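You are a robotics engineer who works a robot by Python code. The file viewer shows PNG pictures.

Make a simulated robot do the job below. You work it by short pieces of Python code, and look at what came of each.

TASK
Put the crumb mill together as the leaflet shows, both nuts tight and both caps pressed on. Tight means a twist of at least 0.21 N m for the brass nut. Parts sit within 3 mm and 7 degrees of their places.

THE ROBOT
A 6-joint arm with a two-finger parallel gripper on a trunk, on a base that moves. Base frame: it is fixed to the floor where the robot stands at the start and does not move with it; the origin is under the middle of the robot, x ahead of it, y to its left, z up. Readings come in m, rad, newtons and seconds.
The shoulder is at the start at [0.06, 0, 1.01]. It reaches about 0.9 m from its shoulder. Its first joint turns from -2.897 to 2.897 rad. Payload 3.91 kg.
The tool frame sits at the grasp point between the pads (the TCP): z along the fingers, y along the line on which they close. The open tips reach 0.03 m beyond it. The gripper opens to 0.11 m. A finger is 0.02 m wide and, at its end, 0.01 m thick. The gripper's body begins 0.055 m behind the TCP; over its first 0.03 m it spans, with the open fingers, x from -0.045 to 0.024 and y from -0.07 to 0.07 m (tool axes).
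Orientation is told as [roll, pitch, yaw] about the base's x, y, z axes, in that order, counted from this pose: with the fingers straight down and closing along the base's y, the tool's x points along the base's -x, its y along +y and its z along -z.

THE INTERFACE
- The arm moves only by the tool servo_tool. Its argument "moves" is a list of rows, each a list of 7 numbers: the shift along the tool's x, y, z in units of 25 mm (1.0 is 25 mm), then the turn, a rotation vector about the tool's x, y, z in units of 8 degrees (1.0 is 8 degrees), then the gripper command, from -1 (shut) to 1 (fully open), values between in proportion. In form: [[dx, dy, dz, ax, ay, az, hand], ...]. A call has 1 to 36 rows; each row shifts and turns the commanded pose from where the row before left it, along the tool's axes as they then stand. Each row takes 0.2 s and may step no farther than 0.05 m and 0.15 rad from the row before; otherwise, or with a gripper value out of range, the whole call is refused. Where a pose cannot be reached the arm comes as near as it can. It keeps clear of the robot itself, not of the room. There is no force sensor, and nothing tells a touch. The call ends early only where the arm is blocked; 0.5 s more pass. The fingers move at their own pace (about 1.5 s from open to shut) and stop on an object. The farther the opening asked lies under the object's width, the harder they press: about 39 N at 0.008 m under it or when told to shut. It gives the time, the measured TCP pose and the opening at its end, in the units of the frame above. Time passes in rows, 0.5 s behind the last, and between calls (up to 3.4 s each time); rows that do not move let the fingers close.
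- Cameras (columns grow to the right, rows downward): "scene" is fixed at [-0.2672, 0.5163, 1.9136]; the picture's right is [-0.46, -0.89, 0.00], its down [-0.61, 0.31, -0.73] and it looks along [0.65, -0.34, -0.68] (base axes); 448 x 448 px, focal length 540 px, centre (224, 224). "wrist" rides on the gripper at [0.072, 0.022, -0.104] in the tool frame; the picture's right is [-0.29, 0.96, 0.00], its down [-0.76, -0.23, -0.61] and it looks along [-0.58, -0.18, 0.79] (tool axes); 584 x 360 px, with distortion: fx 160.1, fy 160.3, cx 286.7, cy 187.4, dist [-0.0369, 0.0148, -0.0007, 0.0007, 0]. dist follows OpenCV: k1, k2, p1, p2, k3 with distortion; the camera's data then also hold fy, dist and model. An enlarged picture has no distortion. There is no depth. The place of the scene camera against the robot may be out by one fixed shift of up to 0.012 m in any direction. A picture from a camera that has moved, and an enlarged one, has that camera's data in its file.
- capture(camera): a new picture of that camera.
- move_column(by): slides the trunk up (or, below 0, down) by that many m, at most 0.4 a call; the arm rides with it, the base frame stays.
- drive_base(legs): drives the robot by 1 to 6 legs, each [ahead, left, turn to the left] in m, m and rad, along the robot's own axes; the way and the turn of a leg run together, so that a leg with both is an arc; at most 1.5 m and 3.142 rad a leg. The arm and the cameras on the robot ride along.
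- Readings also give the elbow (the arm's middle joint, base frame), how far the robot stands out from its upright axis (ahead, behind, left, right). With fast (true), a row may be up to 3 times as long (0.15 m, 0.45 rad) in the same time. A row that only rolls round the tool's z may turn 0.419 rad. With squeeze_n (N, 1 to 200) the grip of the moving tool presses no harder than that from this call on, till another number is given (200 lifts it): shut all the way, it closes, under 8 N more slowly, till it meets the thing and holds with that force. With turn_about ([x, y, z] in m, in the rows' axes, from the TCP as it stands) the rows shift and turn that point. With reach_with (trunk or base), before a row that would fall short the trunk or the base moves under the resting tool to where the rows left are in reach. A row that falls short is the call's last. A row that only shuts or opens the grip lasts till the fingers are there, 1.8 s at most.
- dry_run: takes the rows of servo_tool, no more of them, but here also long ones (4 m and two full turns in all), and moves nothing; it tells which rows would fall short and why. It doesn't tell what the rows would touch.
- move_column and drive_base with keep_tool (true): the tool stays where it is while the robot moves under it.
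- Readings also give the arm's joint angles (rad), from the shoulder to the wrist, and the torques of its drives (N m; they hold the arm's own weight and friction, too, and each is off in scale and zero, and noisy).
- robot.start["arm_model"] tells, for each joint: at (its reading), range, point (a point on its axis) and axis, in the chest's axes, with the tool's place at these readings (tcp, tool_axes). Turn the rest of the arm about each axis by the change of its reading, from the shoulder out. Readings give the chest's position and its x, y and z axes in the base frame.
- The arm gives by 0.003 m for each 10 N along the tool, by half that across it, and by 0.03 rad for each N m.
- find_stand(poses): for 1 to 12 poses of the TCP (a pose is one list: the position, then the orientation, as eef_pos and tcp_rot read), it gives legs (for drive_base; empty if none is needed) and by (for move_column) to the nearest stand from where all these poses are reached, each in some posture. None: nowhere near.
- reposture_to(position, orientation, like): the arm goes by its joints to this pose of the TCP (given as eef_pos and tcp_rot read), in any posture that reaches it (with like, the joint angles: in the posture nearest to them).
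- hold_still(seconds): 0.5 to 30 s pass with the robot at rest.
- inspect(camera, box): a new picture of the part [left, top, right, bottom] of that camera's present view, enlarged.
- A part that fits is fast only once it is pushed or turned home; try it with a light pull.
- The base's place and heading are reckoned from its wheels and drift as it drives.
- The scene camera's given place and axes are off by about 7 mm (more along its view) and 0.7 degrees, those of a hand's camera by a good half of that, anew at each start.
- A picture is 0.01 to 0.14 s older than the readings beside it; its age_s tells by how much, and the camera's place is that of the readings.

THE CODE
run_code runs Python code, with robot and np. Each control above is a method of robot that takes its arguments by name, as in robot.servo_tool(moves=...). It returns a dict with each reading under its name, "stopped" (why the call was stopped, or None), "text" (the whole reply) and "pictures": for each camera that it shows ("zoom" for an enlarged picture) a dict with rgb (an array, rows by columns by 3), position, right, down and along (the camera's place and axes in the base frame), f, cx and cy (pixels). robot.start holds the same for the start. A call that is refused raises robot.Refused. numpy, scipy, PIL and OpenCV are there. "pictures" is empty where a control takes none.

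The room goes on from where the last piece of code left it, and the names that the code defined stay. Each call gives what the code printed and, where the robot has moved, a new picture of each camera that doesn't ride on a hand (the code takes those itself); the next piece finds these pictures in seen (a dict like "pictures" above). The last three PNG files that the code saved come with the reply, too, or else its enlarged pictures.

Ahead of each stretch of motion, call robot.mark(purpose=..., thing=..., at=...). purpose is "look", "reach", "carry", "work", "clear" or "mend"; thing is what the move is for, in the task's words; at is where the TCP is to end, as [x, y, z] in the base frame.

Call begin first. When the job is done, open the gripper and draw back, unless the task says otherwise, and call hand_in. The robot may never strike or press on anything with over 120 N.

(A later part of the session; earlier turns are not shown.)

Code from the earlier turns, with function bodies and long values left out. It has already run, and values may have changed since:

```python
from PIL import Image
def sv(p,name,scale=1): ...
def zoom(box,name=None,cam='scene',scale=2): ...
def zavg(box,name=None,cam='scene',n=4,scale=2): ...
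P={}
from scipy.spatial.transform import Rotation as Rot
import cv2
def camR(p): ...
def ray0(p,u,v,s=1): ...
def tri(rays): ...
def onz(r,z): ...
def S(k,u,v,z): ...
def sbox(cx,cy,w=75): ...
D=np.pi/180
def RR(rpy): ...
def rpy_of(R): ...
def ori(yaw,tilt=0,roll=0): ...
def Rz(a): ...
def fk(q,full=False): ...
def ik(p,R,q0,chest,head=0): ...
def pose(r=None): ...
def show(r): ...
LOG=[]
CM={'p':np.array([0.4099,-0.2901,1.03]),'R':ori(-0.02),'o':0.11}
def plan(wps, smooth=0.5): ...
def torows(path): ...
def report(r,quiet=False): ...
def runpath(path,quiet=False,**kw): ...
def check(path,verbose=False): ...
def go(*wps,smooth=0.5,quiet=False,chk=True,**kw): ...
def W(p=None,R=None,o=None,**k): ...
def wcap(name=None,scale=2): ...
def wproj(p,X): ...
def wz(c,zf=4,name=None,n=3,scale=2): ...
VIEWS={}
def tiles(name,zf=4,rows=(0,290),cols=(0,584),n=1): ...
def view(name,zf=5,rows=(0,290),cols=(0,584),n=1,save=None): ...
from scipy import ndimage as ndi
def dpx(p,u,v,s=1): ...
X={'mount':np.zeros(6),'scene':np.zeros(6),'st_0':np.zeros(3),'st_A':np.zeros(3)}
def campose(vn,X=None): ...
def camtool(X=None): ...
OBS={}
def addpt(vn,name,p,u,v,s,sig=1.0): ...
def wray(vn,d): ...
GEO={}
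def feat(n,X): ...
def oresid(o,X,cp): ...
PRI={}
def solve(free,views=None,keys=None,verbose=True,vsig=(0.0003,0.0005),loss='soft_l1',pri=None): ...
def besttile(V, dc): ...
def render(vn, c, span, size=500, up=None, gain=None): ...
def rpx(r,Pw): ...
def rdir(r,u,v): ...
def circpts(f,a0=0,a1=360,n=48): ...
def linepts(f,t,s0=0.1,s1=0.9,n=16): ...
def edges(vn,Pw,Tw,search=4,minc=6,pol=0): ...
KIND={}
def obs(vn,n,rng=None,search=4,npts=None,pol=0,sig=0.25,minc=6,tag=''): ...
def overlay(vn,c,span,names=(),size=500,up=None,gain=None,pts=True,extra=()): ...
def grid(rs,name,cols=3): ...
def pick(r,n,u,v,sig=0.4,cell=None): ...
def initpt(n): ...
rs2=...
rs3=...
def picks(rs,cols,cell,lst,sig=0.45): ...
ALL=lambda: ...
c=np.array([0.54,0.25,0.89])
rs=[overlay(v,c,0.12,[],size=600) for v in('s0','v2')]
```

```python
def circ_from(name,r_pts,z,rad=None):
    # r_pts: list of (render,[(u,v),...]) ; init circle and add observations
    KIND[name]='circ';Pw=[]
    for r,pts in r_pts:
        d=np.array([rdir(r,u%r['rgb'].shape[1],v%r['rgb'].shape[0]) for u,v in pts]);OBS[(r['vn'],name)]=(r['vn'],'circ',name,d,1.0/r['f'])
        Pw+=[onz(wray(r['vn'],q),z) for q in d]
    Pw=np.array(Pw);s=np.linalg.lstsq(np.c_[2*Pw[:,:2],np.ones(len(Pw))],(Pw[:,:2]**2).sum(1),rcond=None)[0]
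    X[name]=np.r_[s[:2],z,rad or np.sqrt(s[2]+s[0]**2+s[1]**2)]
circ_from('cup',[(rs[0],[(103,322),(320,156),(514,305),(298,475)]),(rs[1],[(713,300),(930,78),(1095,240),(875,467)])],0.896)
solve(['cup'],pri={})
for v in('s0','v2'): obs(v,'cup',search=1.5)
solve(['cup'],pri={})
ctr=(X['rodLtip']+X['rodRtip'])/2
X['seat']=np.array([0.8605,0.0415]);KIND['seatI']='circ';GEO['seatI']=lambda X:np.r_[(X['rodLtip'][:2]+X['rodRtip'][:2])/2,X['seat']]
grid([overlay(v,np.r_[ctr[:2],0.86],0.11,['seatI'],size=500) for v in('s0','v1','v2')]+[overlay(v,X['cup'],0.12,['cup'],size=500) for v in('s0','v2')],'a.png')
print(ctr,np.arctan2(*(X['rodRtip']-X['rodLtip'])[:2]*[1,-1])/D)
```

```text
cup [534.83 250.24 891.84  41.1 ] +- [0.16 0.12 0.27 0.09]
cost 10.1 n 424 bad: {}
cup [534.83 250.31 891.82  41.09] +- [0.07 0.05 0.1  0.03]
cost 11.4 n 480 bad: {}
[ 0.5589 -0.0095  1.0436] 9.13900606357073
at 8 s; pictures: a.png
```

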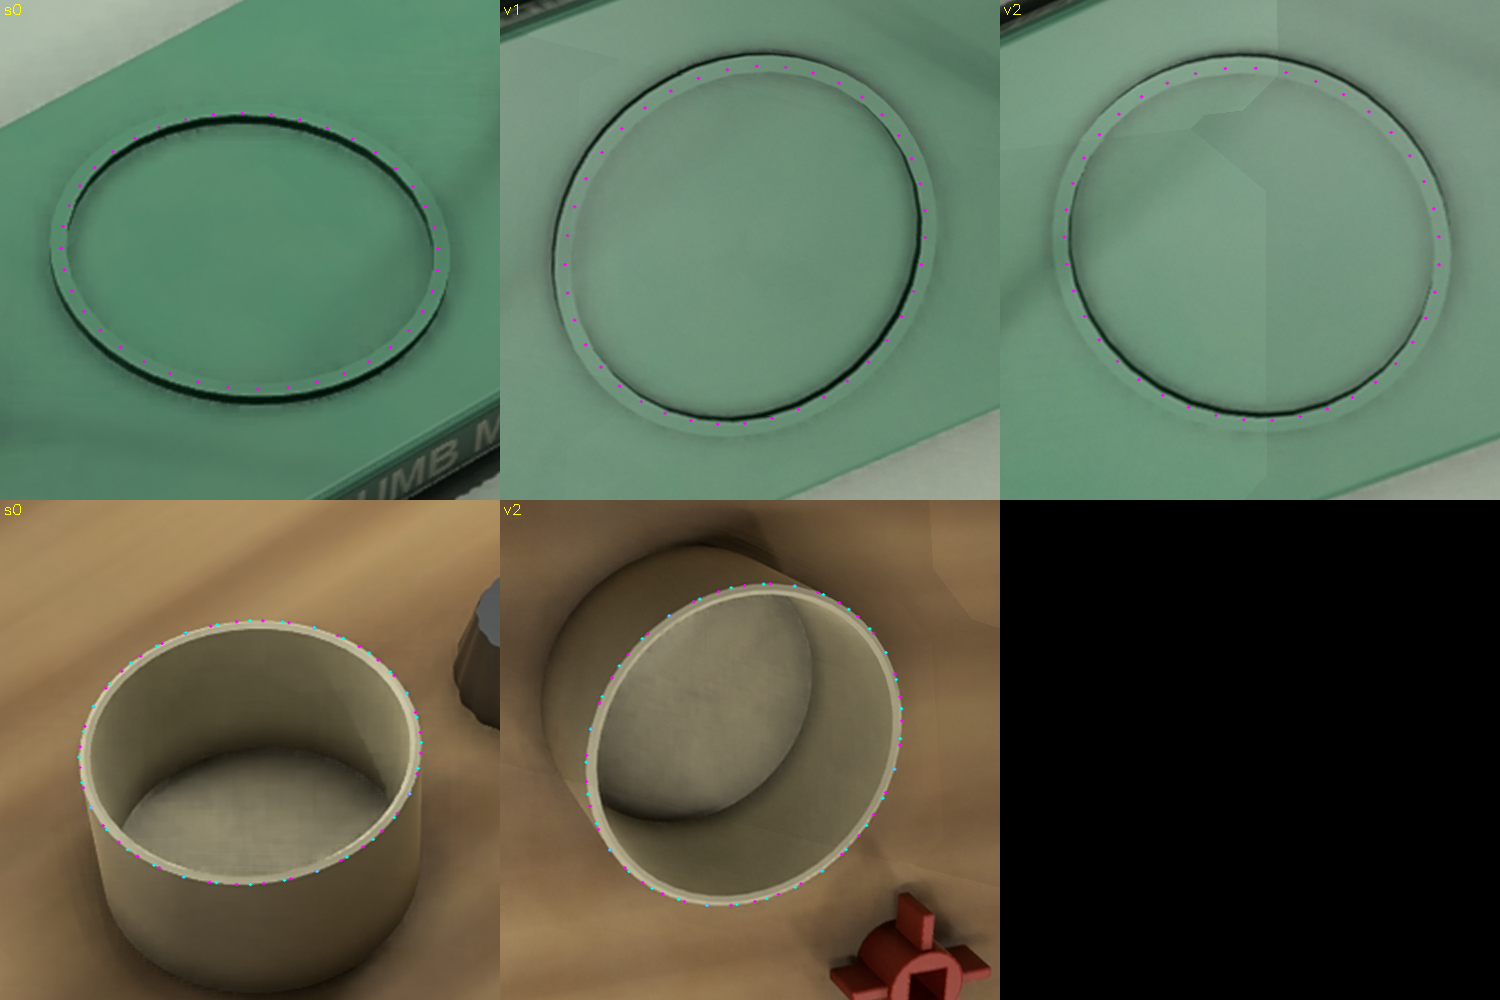

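```python
X['cupb']=np.array([0.0395]);KIND['cupB']='circ';GEO['cupB']=lambda X:np.r_[X['cup'][:2],X['bdNR'][2],X['cupb']]
for v in('s0','v2'): obs(v,'cupB','near',search=5,minc=3)
X['seat']=np.array([0.861,0.0407])
for v in('s0','v1','v2'): obs(v,'seatI','far',search=1.5)
solve(['cupb','seat'],pri={})
grid([overlay(v,np.r_[ctr[:2],0.86],0.11,['seatI'],size=500) for v in('s0','v1','v2')]+[overlay(v,X['cup']-[0,0,0.02,0],0.13,['cup','cupB'],size=500,gain=1.4) for v in('s0','v2','w0')],'a.png')
```

```text
cupb [38.53] +- [0.05]
seat [860.69  40.58] +- [0.15 0.09]
cost 95.7 n 639 bad: {('s0', 'cupB'): 3.5, ('v2', 'cupB'): 2.1}
at 8 s; pictures: a.png
```

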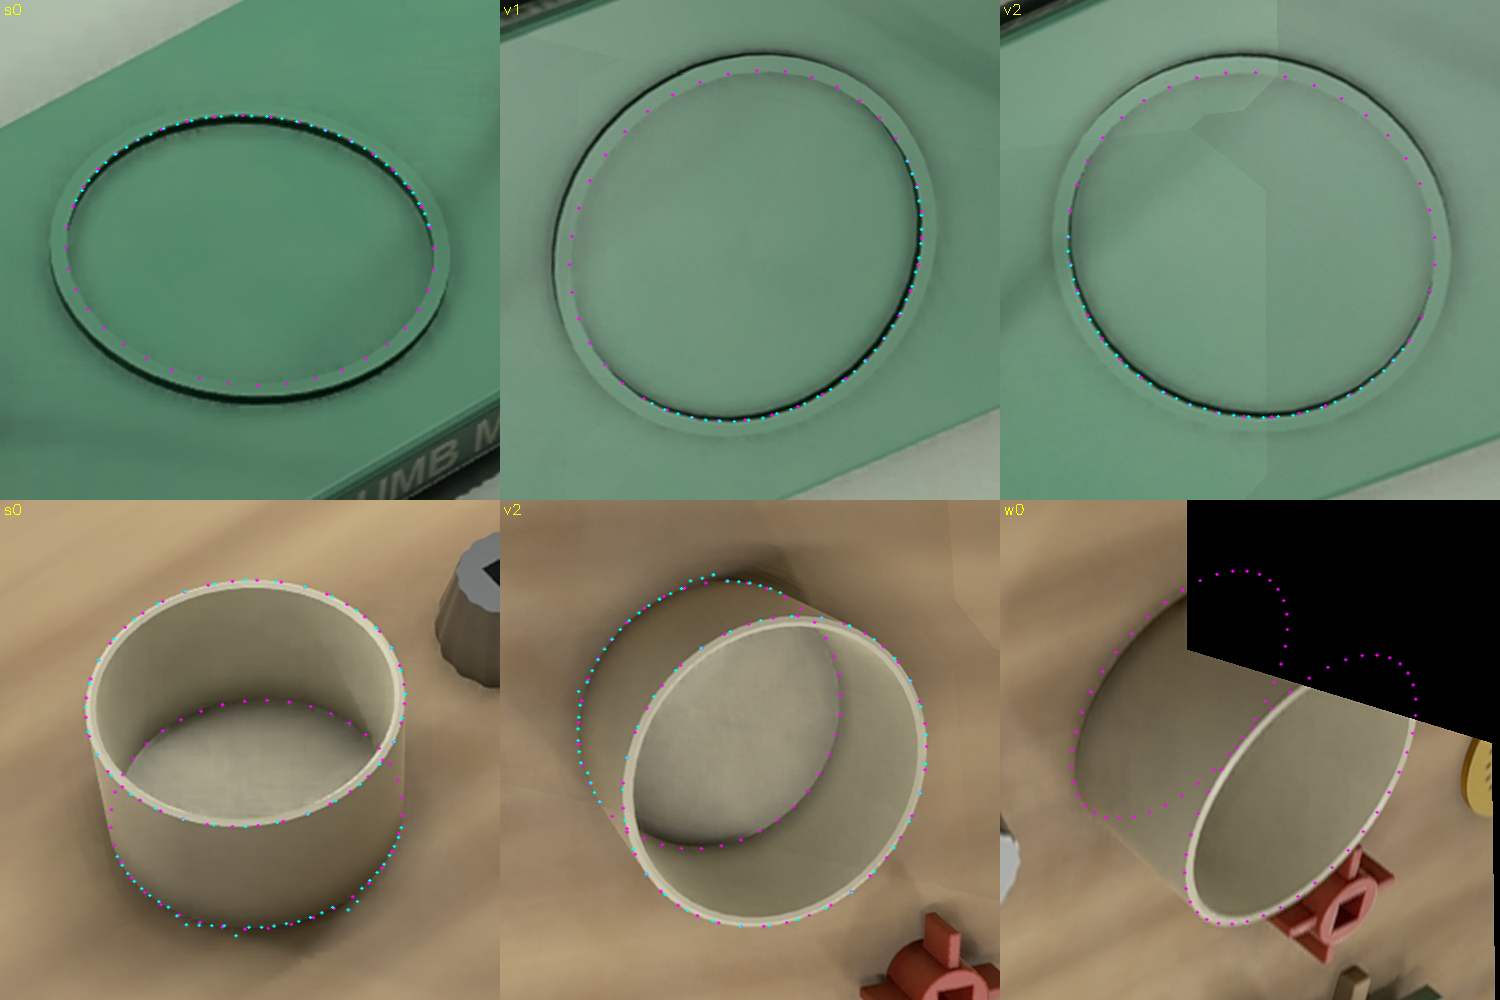

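```python
for k in [k for k in OBS if k[1]=='cupB']: del OBS[k]
X.pop('cupb');GEO.pop('cupB')
_plan0=plan
def plan(wps,smooth=0.5):
    p,R,o=CM['p'].copy(),CM['R'].copy(),CM['o']
    dt=0.01; Ps=[p];Qs=[Rot.from_matrix(R).as_quat()];ev=[(0,o)]
    for w in wps:
        p1=np.array(w.get('p',p),float);R1=w.get('R',R)
        if 'o' in w: ev.append((len(Ps)-1,w['o']))
        rv=Rot.from_matrix(R1@R.T).as_rotvec()
        T=max(np.linalg.norm(p1-p)/w.get('v',0.18),np.linalg.norm(rv)/w.get('w',0.6),w.get('T',0.0),dt)
        n=int(np.ceil(T/dt)); s=np.arange(1,n+1)/n
        Ps+=list(p+np.outer(s,p1-p))
        Qs+=list((Rot.from_rotvec(np.outer(s,rv))*Rot.from_matrix(R)).as_quat())
        p,R=p1,R1
    Qs=np.array(Qs)
    for i in range(1,len(Qs)):
        if Qs[i]@Qs[i-1]<0: Qs[i]*=-1
    Y=np.c_[np.array(Ps),Qs];k=max(int(smooth/dt),1)
    Y=np.r_[np.repeat(Y[:1],k-1,0),Y,np.repeat(Y[-1:],k-1,0)]
    Y=np.array([np.convolve(Y[:,j],np.ones(k)/k,'valid') for j in range(7)]).T
    n=max(int(np.ceil((len(Y)-1)*dt/0.2-1e-6)),1)
    ts=np.arange(1,n+1)/n*(len(Y)-1)
    Y=np.array([np.interp(ts,np.arange(len(Y)),Y[:,j]) for j in range(7)]).T
    os_=[[e[1] for e in ev if e[0]==0 or e[0]+k/2<=t][-1] for t in ts];os_[-1]=ev[-1][1]
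    return [(x[:3],Rot.from_quat(x[3:7]).as_matrix(),o) for x,o in zip(Y,os_)]
def grip(o,n=1,**kw):
    return runpath([(CM['p'],CM['R'],o)]*n,**kw)
def toolpose(vn,X=None):
    t,R=campose(vn,X);ct,cR=camtool(X);Rt=R@cR.T;return t-Rt@ct,Rt
def terr(vn):
    p,R=toolpose(vn);V=VIEWS[vn];print(vn,'tool',p,'-cmd mm',((p-V['p'])*1000).round(2),'deg',(Rot.from_matrix(R@V['R'].T).as_rotvec()/D).round(2))
terr('v1');terr('v2')
YM=9.14
cup=X['cup'][:3].copy()
go(W([0.533,0.215,1.10],ori(YM,2),o=0.10),W([cup[0],cup[1],1.02],ori(YM)),W([cup[0],cup[1],0.96],v=0.12))
v=view('v3',save='a.png');terr('v3')
grid([overlay('v3',X['cup'],0.14,['cup'],size=400),overlay('v3',feat('cone',X),0.04,['cone%d'%j for j in range(4)],size=400),overlay('v3',X['red'],0.05,['red'],size=400),overlay('v3',X['sieve'],0.04,['sieve'],size=400),overlay('v3',X['rodLtip'],0.03,['rodLtip'],size=400),overlay('v3',X['rodRtip'],0.03,['rodRtip'],size=400)],'b.png')
```

```text
v1 tool [ 0.5008 -0.141   1.1391] -cmd mm [ 0.78 -0.99 -0.95] deg [-0.08  0.21  0.09]
v2 tool [0.5256 0.0693 1.1345] -cmd mm [ 0.56 -0.68 -0.49] deg [ 0.03 -0.13  0.08]
rows 12 ik err 0.0 max dq 0.09 qmin [-0.55  0.11  0.    1.14 -0.01  1.36 -0.02] qmax [-0.15  0.41  0.    1.37  0.    1.69  0.39]
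#3 t 10.7  cmd [0.5348 0.2503 0.96  ] err mm [ 0.6  1.3 -0.6] deg [-0.19  0.09  0.2 ] open 0.0999 
   q [-0.55, 0.412, 0.0, 1.374, 0.0, 1.356, 0.387] tq [0.52, -15.03, 0.54, -7.34, -0.23, 0.05, -0.13] chest [0.0998, 0.0197, 0.9201]
v3 tool [0.535  0.251  0.9585] -cmd mm [ 0.16  0.65 -1.48] deg [-0.11  0.08  0.26]
at 11 s; pictures: scene, a.png, b.png
```

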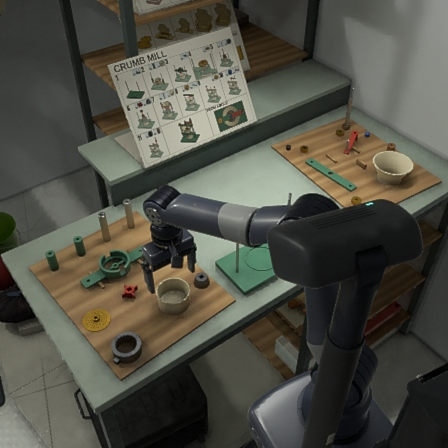

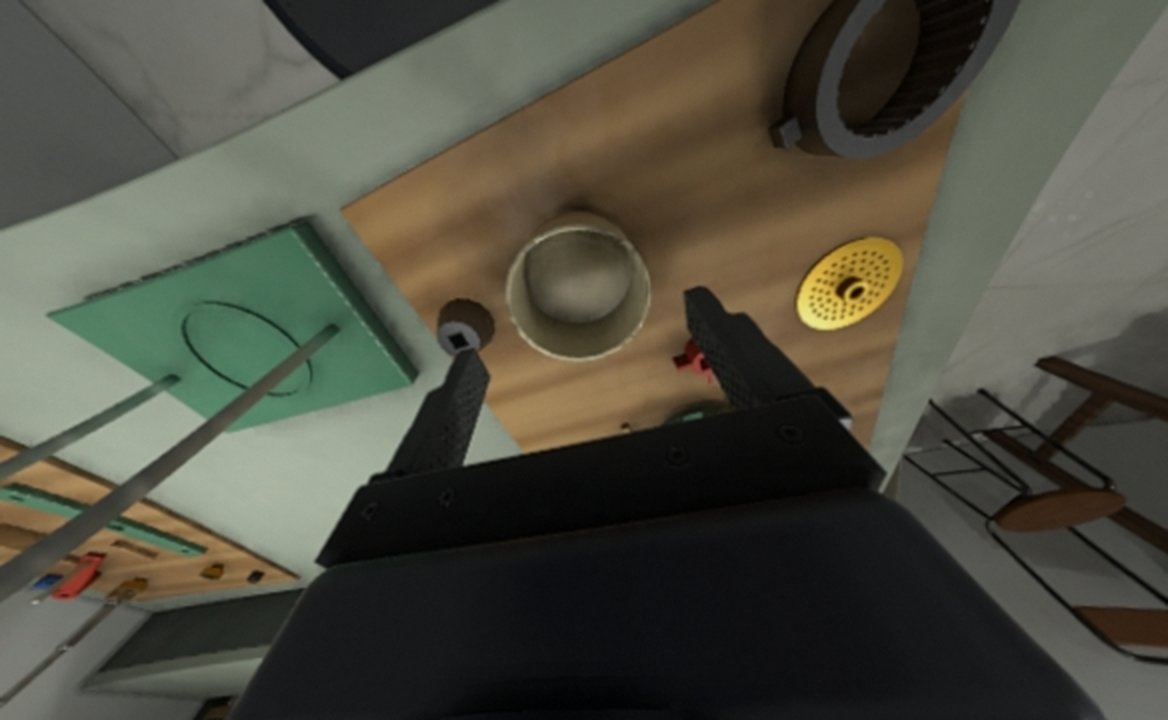

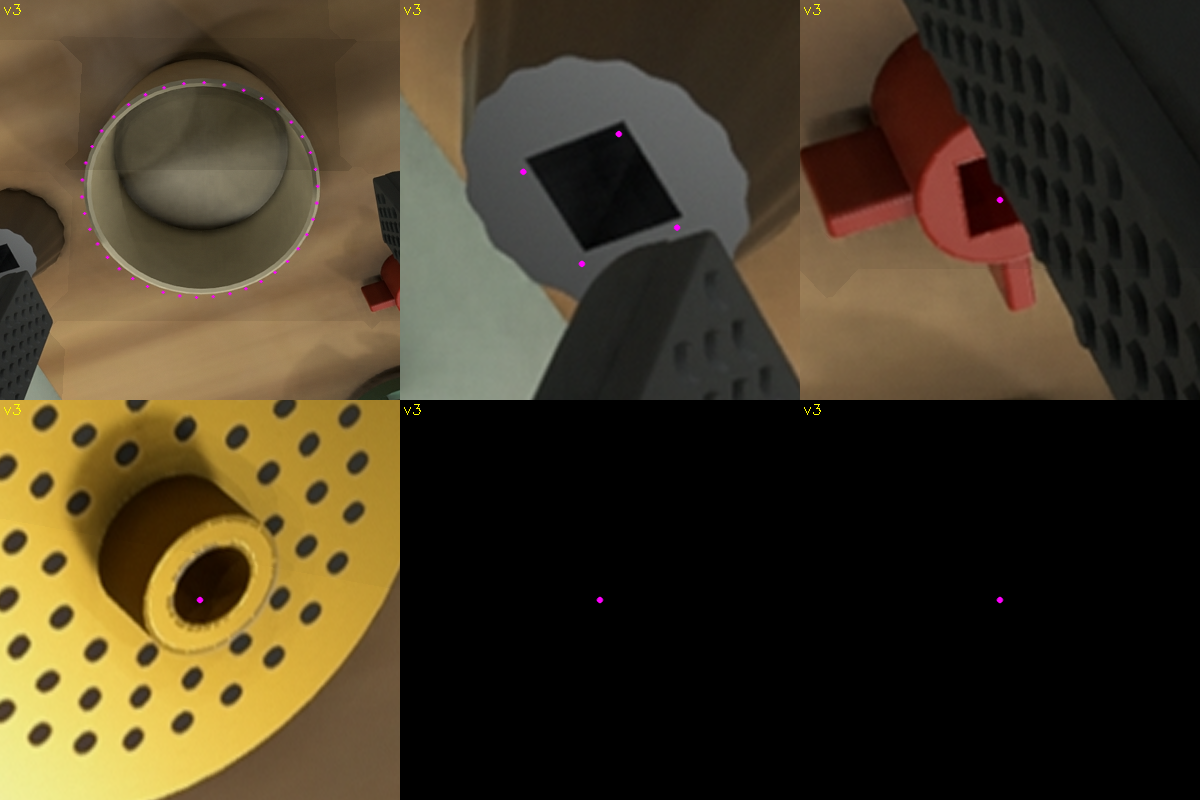

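```python
rs=[overlay('v3',feat('cone',X),0.04,[],size=400),overlay('v3',X['sieve'],0.04,['sieve'],size=400)]
for j,(u,v) in enumerate([(225,121),(125,159),(185,252),(283,216)]): pick(rs[0],'cone%d'%j,u,v)
pick(rs[1],'sieve',212,185)
X['vw_v3']=np.zeros(6)
solve(['vw_v3'],views=['v3'],pri={},vsig=(0.002,0.0005))
obs('v3','cup',search=2);obs('v3','rodL',(0.1,0.6),search=4,sig=0.35);obs('v3','rodR',(0.1,0.5),search=4,sig=0.35);obs('v3','seatI','far',search=2)
_=solve(ALL(),vsig=(0.0007,0.0007));print(camtool())
for v in('v1','v2','v3'):terr(v)
grid([overlay('v3',X['cup'],0.14,['cup'],size=500),overlay('v3',np.r_[ctr[:2],0.89],0.25,['rodL','rodR','seatI'],size=500),overlay('v3',X['bdNR'],0.08,['bdNR','baseNL'],size=500)],'b.png')
```

```text
vw_v3 [ 1.41 -0.97 -0.02  0.25 -0.03 -0.46] +- [0.16 0.21 0.19 0.57 0.5  0.62]
cost 4.7 n 27 bad: {}
mount [-3.26 -3.45 -1.41  2.05  2.63 -0.47] +- [0.36 1.12 1.55 0.69 1.63 1.68]
scene [  6.18   7.04   0.32  -7.46 -12.43 -11.35] +- [2.26 1.84 3.07 1.   1.74 1.56]
st_0 [-0.08 -1.29 -1.11] +- [1.5  1.59 1.4 ]
baseNL [479.45  82.72 857.44] +- [1.25 0.96 2.58]
baseFL [604.43 104.25 855.9 ] +- [1.51 0.91 2.61]
red [605.93 340.73 867.15] +- [1.06 0.9  2.12]
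rodLfoot [545.34  70.44 858.14] +- [1.56 0.99 2.66]
tube2 [820.07 334.09 941.57] +- [1.44 1.11 2.06]
nutN [ 639.66 -377.27  860.74] +- [1.62 1.55 2.35]
rodRtip [ 571.89  -88.32 1043.41] +- [0.92 0.66 1.93]
bdNR [474.6  109.47 844.89] +- [0.85 0.71 2.29]
sieve [566.4  439.25 857.48] +- [1.13 1.09 2.11]
gr2 [779.72 489.63 901.44] +- [1.53 1.36 2.11]
baseNR [ 509.94 -119.4   859.84] +- [1.83 1.59 3.31]
rodLtip [ 545.86   69.92 1043.5 ] +- [0.77 0.53 1.93]
rbNL [ 572.65 -345.36  844.89] +- [1.4  1.43 2.29]
brR [723.93 268.39 861.15] +- [1.19 0.88 2.14]
baseFR [636.25 -99.42 858.97] +- [2.84 1.83 3.89]
gr1 [799.93 411.91 901.45] +- [1.47 1.22 2.11]
brL [683.51 423.7  861.13] +- [1.27 1.13 2.14]
tube1 [840.36 256.55 941.57] +- [1.43 1.03 2.06]
rbFL [1007.18 -300.03  844.89] +- [3.25 2.4  2.3 ]
bdFR [900.36 220.83 844.91] +- [1.74 1.15 2.28]
fing [ 9.6  28.76] +- [0.31 1.81]
cone0 [554.98 168.15 869.46] +- [0.81 0.59 2.09]
cone1 [557.36 156.5  869.46] +- [0.81 0.58 2.09]
cone2 [568.98 158.89 869.48] +- [0.82 0.59 2.09]
cone3 [566.47 170.48 869.47] +- [0.82 0.6  2.09]
rodr [3.92] +- [0.02]
vw_w0 [-0.   -0.   -0.02 -0.19 -0.06 -0.  ] +- [0.7  0.7  0.57 0.65 0.66 0.7 ]
vw_v1 [ 0.22 -0.11  0.12 -0.43  0.56  0.55] +- [0.64 0.62 0.43 0.63 0.66 0.64]
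vw_v2 [-0.46  0.39  0.04  0.22  0.08 -0.  ] +- [0.48 0.47 0.42 0.54 0.57 0.54]
cup [533.93 251.05 891.43  41.15] +- [0.83 0.69 2.06 0.11]
seat [860.28  40.54] +- [2.11 0.14]
vw_v3 [ 0.21 -0.23 -0.13  0.53 -0.36 -0.67] +- [0.63 0.65 0.5  0.69 0.66 0.6 ]
cost 28.1 n 883 bad: {}
(array([ 0.0764,  0.0199, -0.103 ]), array([[-0.2882, -0.7605, -0.5819],
       [ 0.9576, -0.2307, -0.1727],
       [-0.0029, -0.607 ,  0.7947]]))
v1 tool [ 0.5009 -0.1411  1.1392] -cmd mm [ 0.93 -1.07 -0.83] deg [-0.09  0.23  0.11]
v2 tool [0.5251 0.0697 1.1346] -cmd mm [ 0.15 -0.3  -0.43] deg [ 0.02 -0.12  0.09]
v3 tool [0.5352 0.2507 0.9584] -cmd mm [ 0.39  0.43 -1.59] deg [-0.08  0.06  0.22]
at 11 s; pictures: b.png
```

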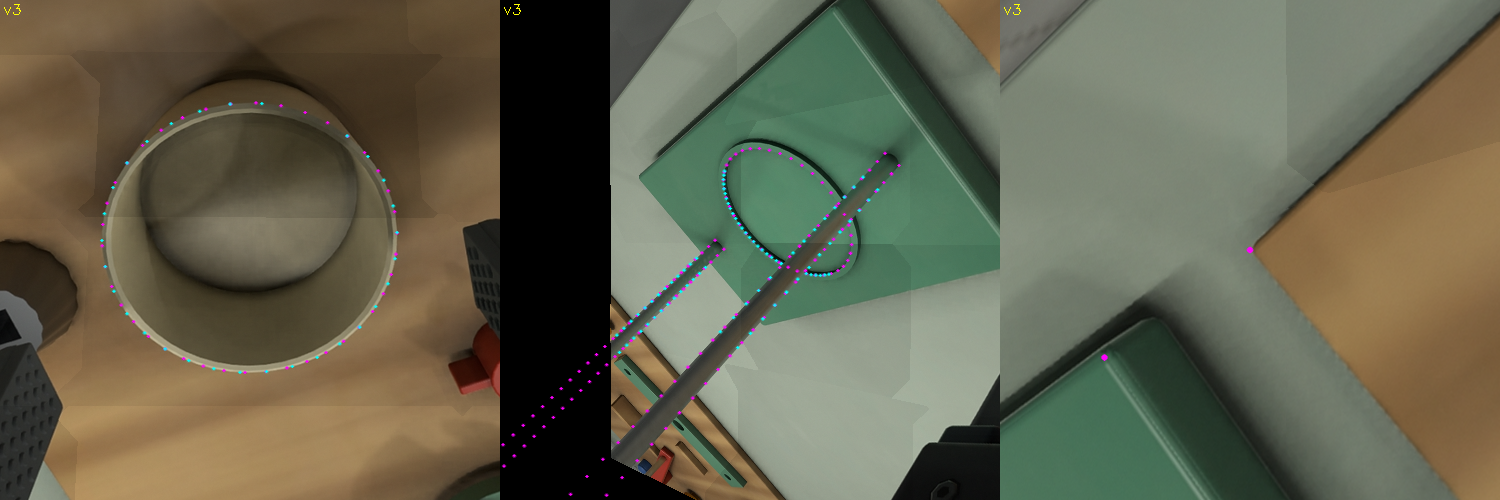

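```python
def millc(): return (X['rodLtip']+X['rodRtip'])/2
def milly(): d=X['rodRtip']-X['rodLtip'];return np.arctan2(d[0],-d[1])
def M(u,v,z): c=millc();return np.r_[c[:2]+(Rz(milly())@[u,v,0])[:2],z]
cup=X['cup'][:3].copy();print(milly()/D)
robot.mark(purpose='reach',thing='cup',at=[cup[0],cup[1],0.903])
go(W([cup[0]-0.0003,cup[1]-0.0003,0.9035],ori(YM),v=0.09))
grip(0.0,squeeze_n=20)
v=view('v4',zf=4,rows=(40,270),cols=(150,450),save='a.png');terr('v4')
grid([overlay('v4',X['cup'],0.12,['cup'],size=700)],'b.png',1)
```

```text
9.339252686512475
rows 6 ik err 0.0 max dq 0.04 qmin [-0.55  0.42  0.    1.38  0.    1.2   0.39] qmax [-0.55  0.47  0.    1.47  0.    1.35  0.39]
#4 t 12.1  cmd [0.5336 0.2507 0.9035] err mm [ 1.5 -1.  -0.6] deg [-0.19  0.09  0.2 ] open 0.0999 
   q [-0.552, 0.468, 0.0, 1.475, 0.0, 1.201, 0.387] tq [-0.04, -15.55, 0.14, -7.26, -0.21, 0.07, -0.12] chest [0.0998, 0.0198, 0.9201]
#5 t 16.5  cmd [0.5336 0.2507 0.9035] err mm [ 1.1 -1.  -0.6] deg [-0.08  0.1   0.31] open 0.0 
   q [-0.552, 0.466, 0.0, 1.477, 0.0, 1.199, 0.387] tq [0.2, -15.48, 0.44, -7.12, -0.2, 0.19, -0.14] chest [0.0998, 0.0197, 0.9201]
v4 tool [0.5333 0.2495 0.9021] -cmd mm [-0.35 -1.22 -1.42] deg [-0.14  0.19  0.2 ]
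at 17 s; pictures: scene, a.png, b.png
```

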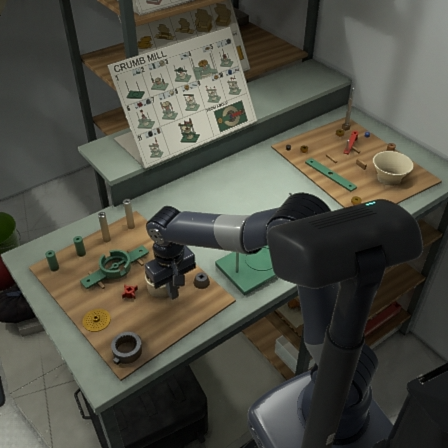

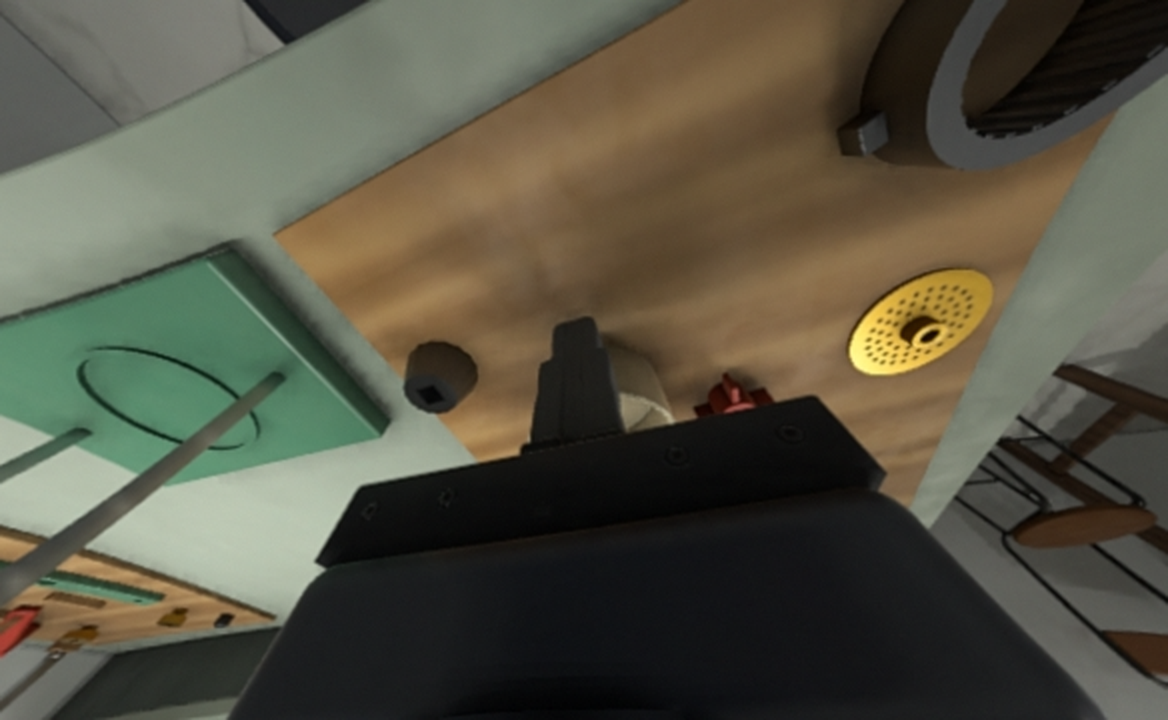

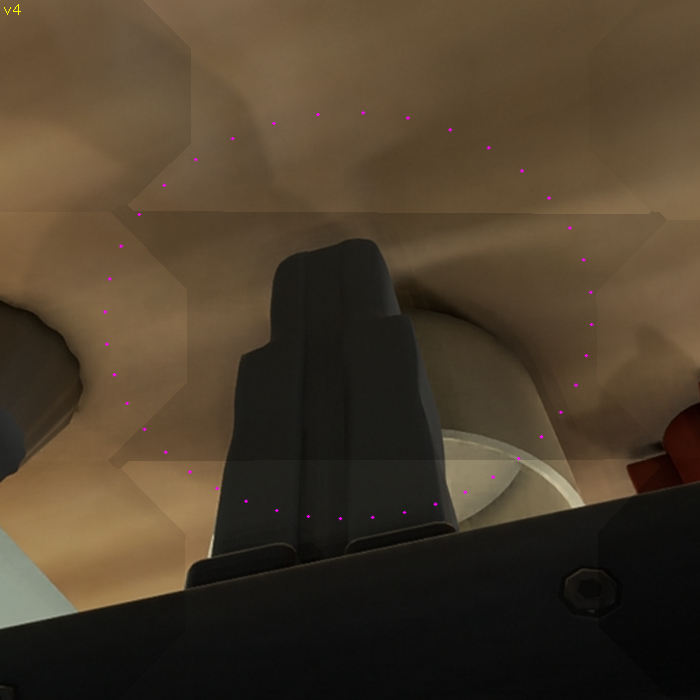

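```python
zavg([125,235,205,315],'a.png',scale=2.5)
print(LOG[-1]['r'])
v=view('v4b',zf=6,rows=(120,260),cols=(220,420),n=2)
grid([overlay('v4b',[0.56,0.255,0.885],0.12,[],size=900,gain=1.6)],'b.png',1)
```

```text
{'stopped': None, 'time': 16.5, 'eef_pos': [0.5347, 0.2497, 0.9029], 'tcp_rot': [-0.001, 0.002, 0.165], 'opening': 0.0, 'joint angles': [-0.552, 0.466, 0.0, 1.477, 0.0, 1.199, 0.387], 'joint torques': [0.2, -15.48, 0.44, -7.12, -0.2, 0.19, -0.14], 'elbow': [0.2784, 0.0908, 1.2605], "joints allow a turn about the tool's z of": [2.618, -3.316], 'trunk travel left (down, up)': [-0.36, 0.23], 'robot x, y, heading': [0.1012, 0.0229, -0.002], 'stands out': [0.488, 0.296, 0.296, 0.296], 'chest position': [0.0998, 0.0197, 0.9201], 'chest axes': [[1.0, 0.0004, -0.0005], [-0.0004, 1.0, -0.001], [0.0005, 0.001, 1.0]]}
at 17 s; pictures: a.png, b.png
```

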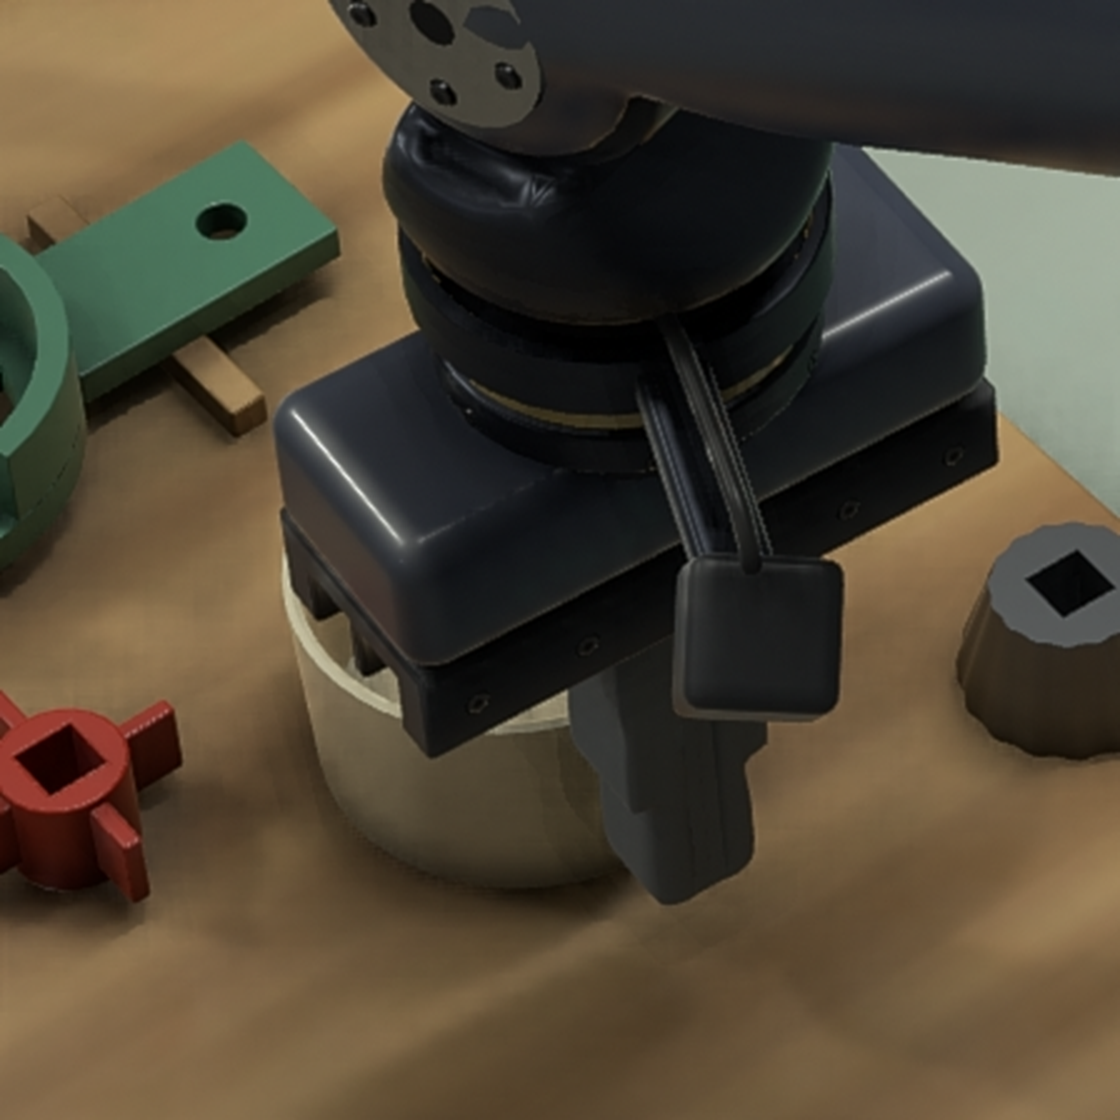

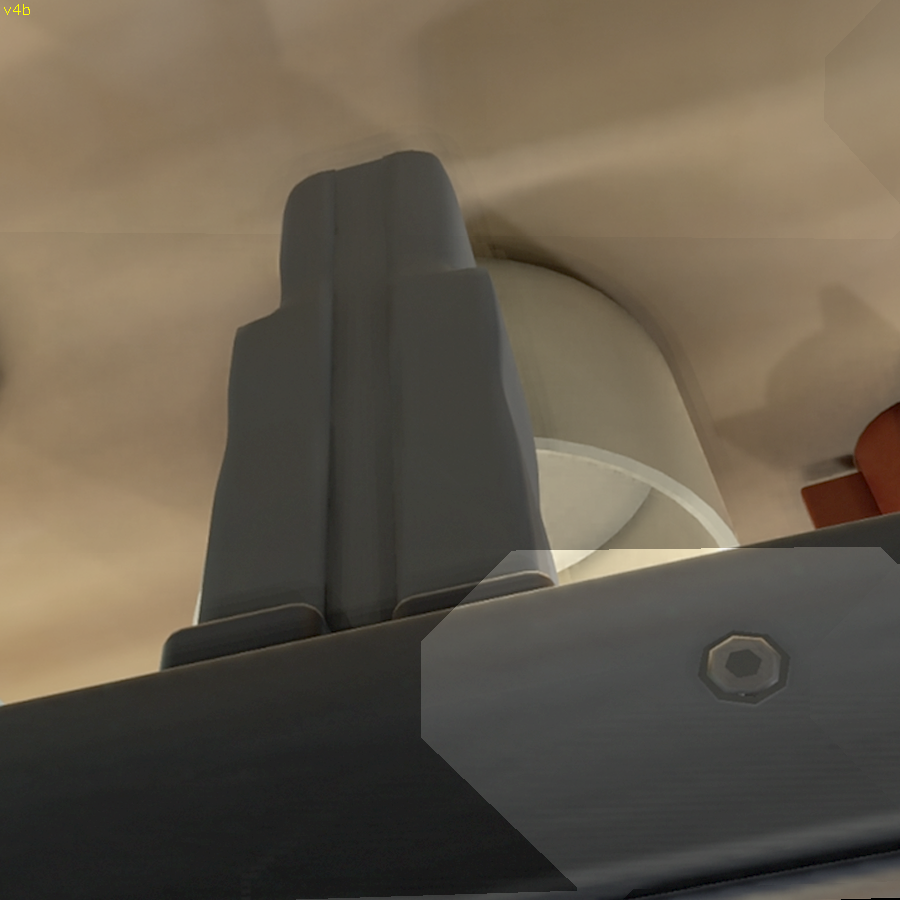

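```python
def sview(name,pts,n=4):
    T=[]
    for c in pts:
        t,R=campose('s0');d=R.T@(np.array(c[:3])-t);u,v=224+540.3*d[:2]/d[2]
        T.append(zavg(sbox(u,v),None,'scene',n))
    VIEWS[name]=dict(cam='scene',raw=P['s_base'],tiles=T,stand='S',r=LOG[-1]['r'],log=len(LOG)-1,p=CM['p'].copy(),R=CM['R'].copy())
def boxpts(p,R,lo,hi,n=8):
    out=[]
    for ax in range(3):
        for a in (0,1):
            for b in (0,1):
                q=np.zeros((n,3));o=[i for i in range(3) if i!=ax];q[:,ax]=np.linspace(lo[ax],hi[ax],n);q[:,o[0]]=(lo,hi)[a][o[0]];q[:,o[1]]=(lo,hi)[b][o[1]];out.append(q)
    return np.concatenate(out)@R.T+p
sview('s4',[[0.54,0.25,0.92]])
p,R=toolpose('v4b')
ex=[boxpts(p,R,[-0.01,-0.01,-0.03],[0.01,0.01,0.03]),boxpts(p,R,[-0.024,-0.06,-0.085],[0.024,0.06,-0.055],12),circpts(X['cup'])[0]]
grid([overlay('s4',[0.54,0.25,0.92],0.19,[],size=900,gain=1.6,extra=ex)],'a.png',1)
grid([overlay('v4b',[0.56,0.255,0.885],0.12,[],size=900,gain=1.6,extra=ex[:1])],'b.png',1)
```

```text
at 17 s; pictures: a.png, b.png
```

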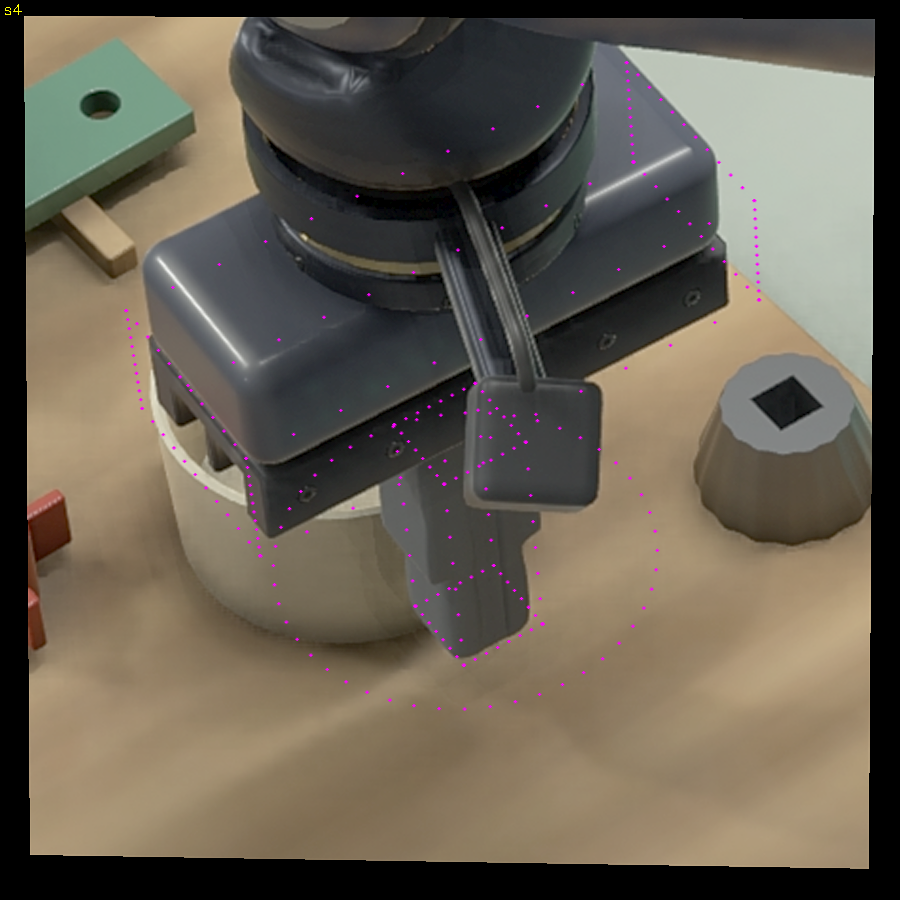

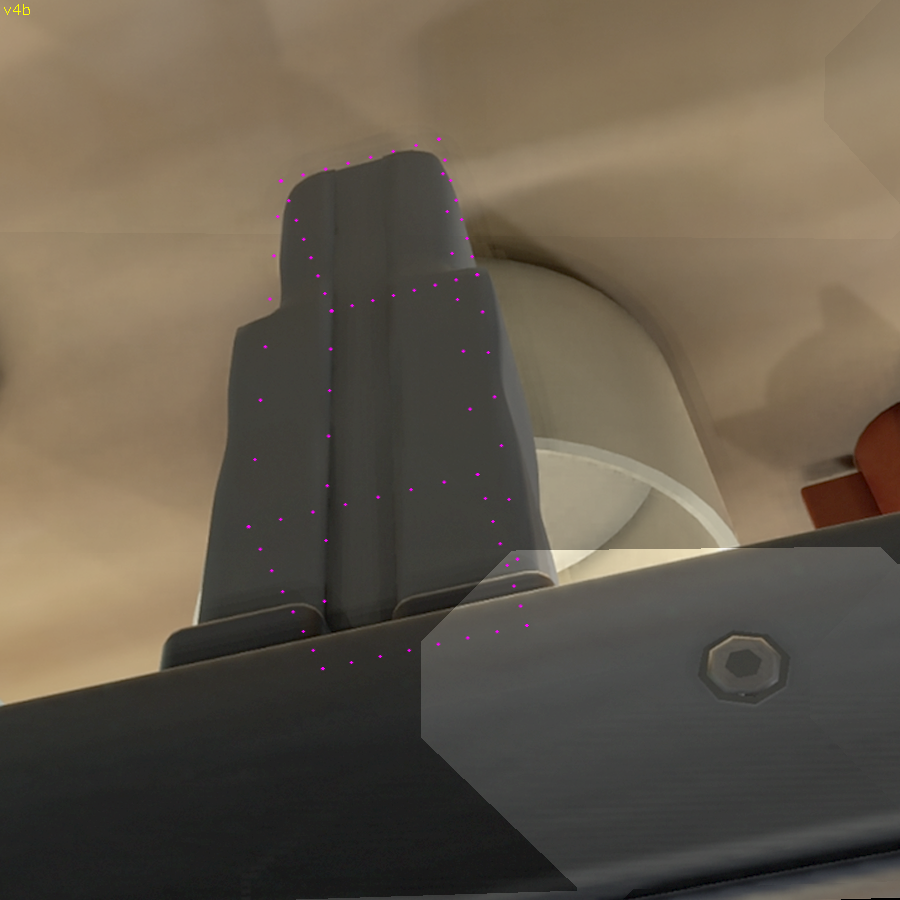

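```python
def retire(names):
    # a thing has moved: keep its old observations under an old name
    for n in names:
        k=0
        while n+'_old%d'%k in X: k+=1
        nn=n+'_old%d'%k;X[nn]=X[n].copy()
        if n in KIND: KIND[nn]=KIND[n]
        for key in [q for q,o in OBS.items() if o[2]==n]:
            o=OBS.pop(key);OBS[(key[0],key[1]+'_old%d'%k)]=(o[0],o[1],nn,o[3],o[4])
retire(['cup'])
r1=render('v4b',[0.56,0.255,0.885],0.12,900);r2=render('s4',[0.54,0.25,0.92],0.19,900)
circ_from('cup',[(r1,[(540,437),(620,456),(690,497),(735,543),(197,600)]),(r2,[(150,390),(165,450),(235,506),(350,519)])],0.8914)
solve(['cup'],pri={'a':lambda X:(X['cup'][2:]-X['cup_old0'][2:])/0.0001})
print(R.T@(X['cup'][:3]-p), X['cup']-X['cup_old0'])
grid([overlay('s4',[0.54,0.25,0.92],0.19,['cup'],size=600,gain=1.6),overlay('v4b',[0.56,0.255,0.885],0.12,['cup'],size=600,gain=1.6)],'a.png',2)
```

```text
cup [593.81 255.58 891.38  41.26] +- [0.29 0.16 0.11 0.17]
cost 47.6 n 715 bad: {('v4b', 'cup'): 2.3, ('s4', 'cup'): 6.1}
[-0.0608 -0.0038  0.0105] [ 0.0599  0.0045 -0.      0.0001]
at 17 s; pictures: a.png
```

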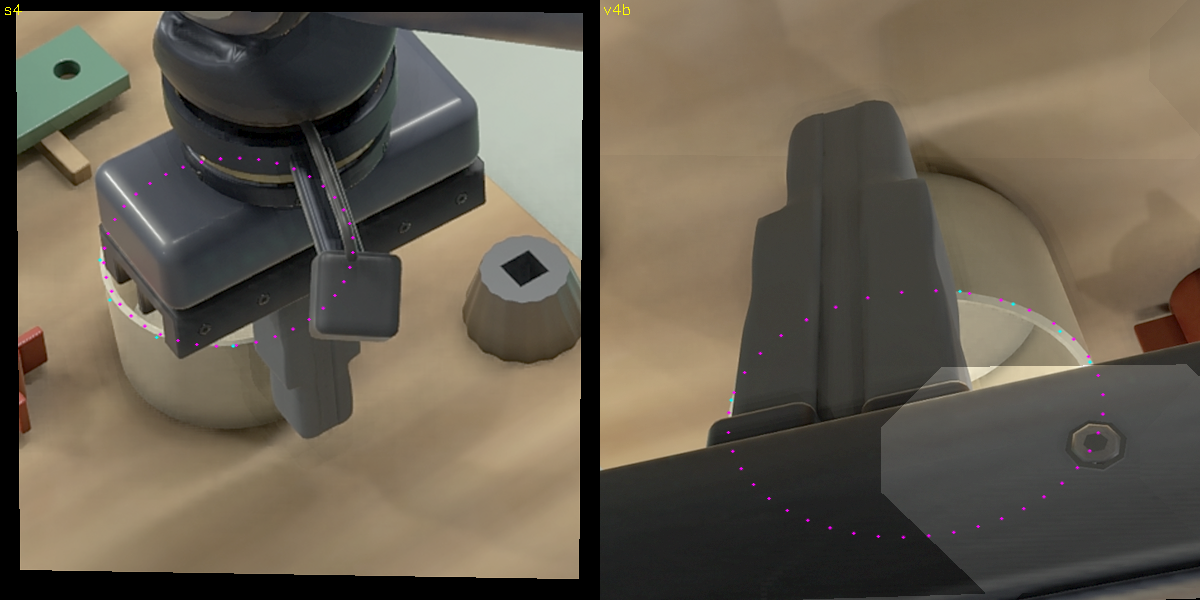

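```python
for k in [k for k in OBS if k[1]=='cup']: del OBS[k]
cup=X['cup'][:3].copy()
robot.mark(purpose='mend',thing='cup',at=[cup[0],cup[1],0.903])
go(W(o=0.102,T=1.0),W([cup[0]-0.0003,cup[1],0.9035],v=0.07))
v=view('v5',zf=5,rows=(20,260),cols=(60,520),save='a.png');terr('v5')
grid([overlay('v5',X['cup'],0.14,['cup'],size=700)],'b.png',1)
```

```text
rows 12 ik err 0.0 max dq 0.05 qmin [-0.55  0.47  0.    1.27  0.    1.2   0.34] qmax [-0.5   0.6   0.    1.47  0.    1.27  0.39]
#6 t 20.5  cmd [0.5935 0.2556 0.9035] err mm [1.7 1.1 0.6] deg [ 0.07 -0.05  0.26] open 0.1023 
   q [-0.496, 0.6, 0.0, 1.269, 0.003, 1.271, 0.332] tq [0.44, -18.51, 0.33, -6.89, -0.26, -0.02, -0.13] chest [0.1, 0.0198, 0.9201]
v5 tool [0.5949 0.255  0.9035] -cmd mm [ 1.35 -0.54 -0.03] deg [0.06 0.09 0.32]
at 21 s; pictures: scene, a.png, b.png
```

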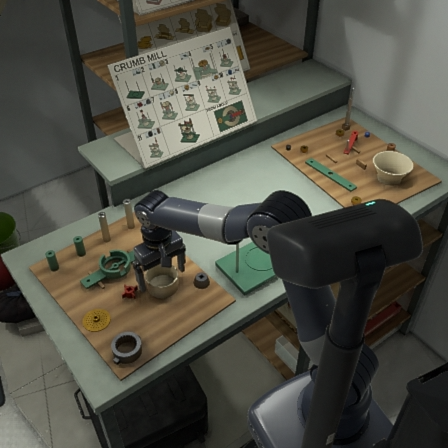

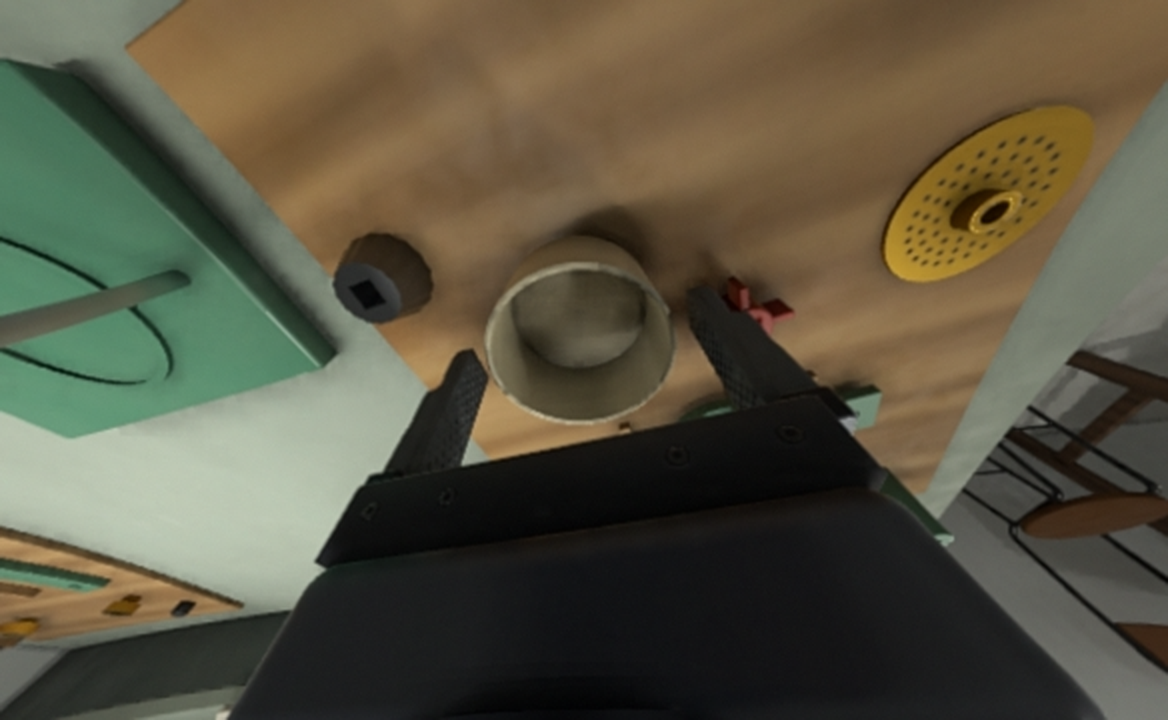

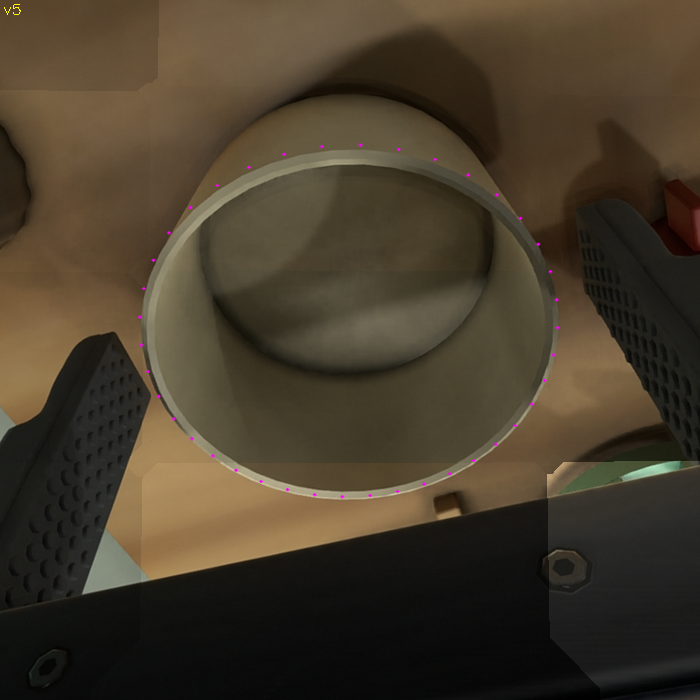

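```python
grip(0.075,squeeze_n=20)
v=view('v6',zf=5,rows=(20,260),cols=(60,520),save='a.png');terr('v6')
grid([overlay('v6',X['cup'],0.14,['cup'],size=700)],'b.png',1)
```

```text
#7 t 21.9  cmd [0.5935 0.2556 0.9035] err mm [2.2 1.3 0.8] deg [-0.07  0.05  0.26] open 0.0794 
   q [-0.496, 0.604, 0.0, 1.264, 0.002, 1.276, 0.333] tq [0.6, -16.75, 0.42, -6.99, -0.34, 0.04, -0.15] chest [0.0999, 0.0198, 0.9201]
v6 tool [0.5948 0.2554 0.9036] -cmd mm [ 1.25 -0.16  0.11] deg [-0.05  0.15  0.3 ]
at 22 s; pictures: scene, a.png, b.png
```

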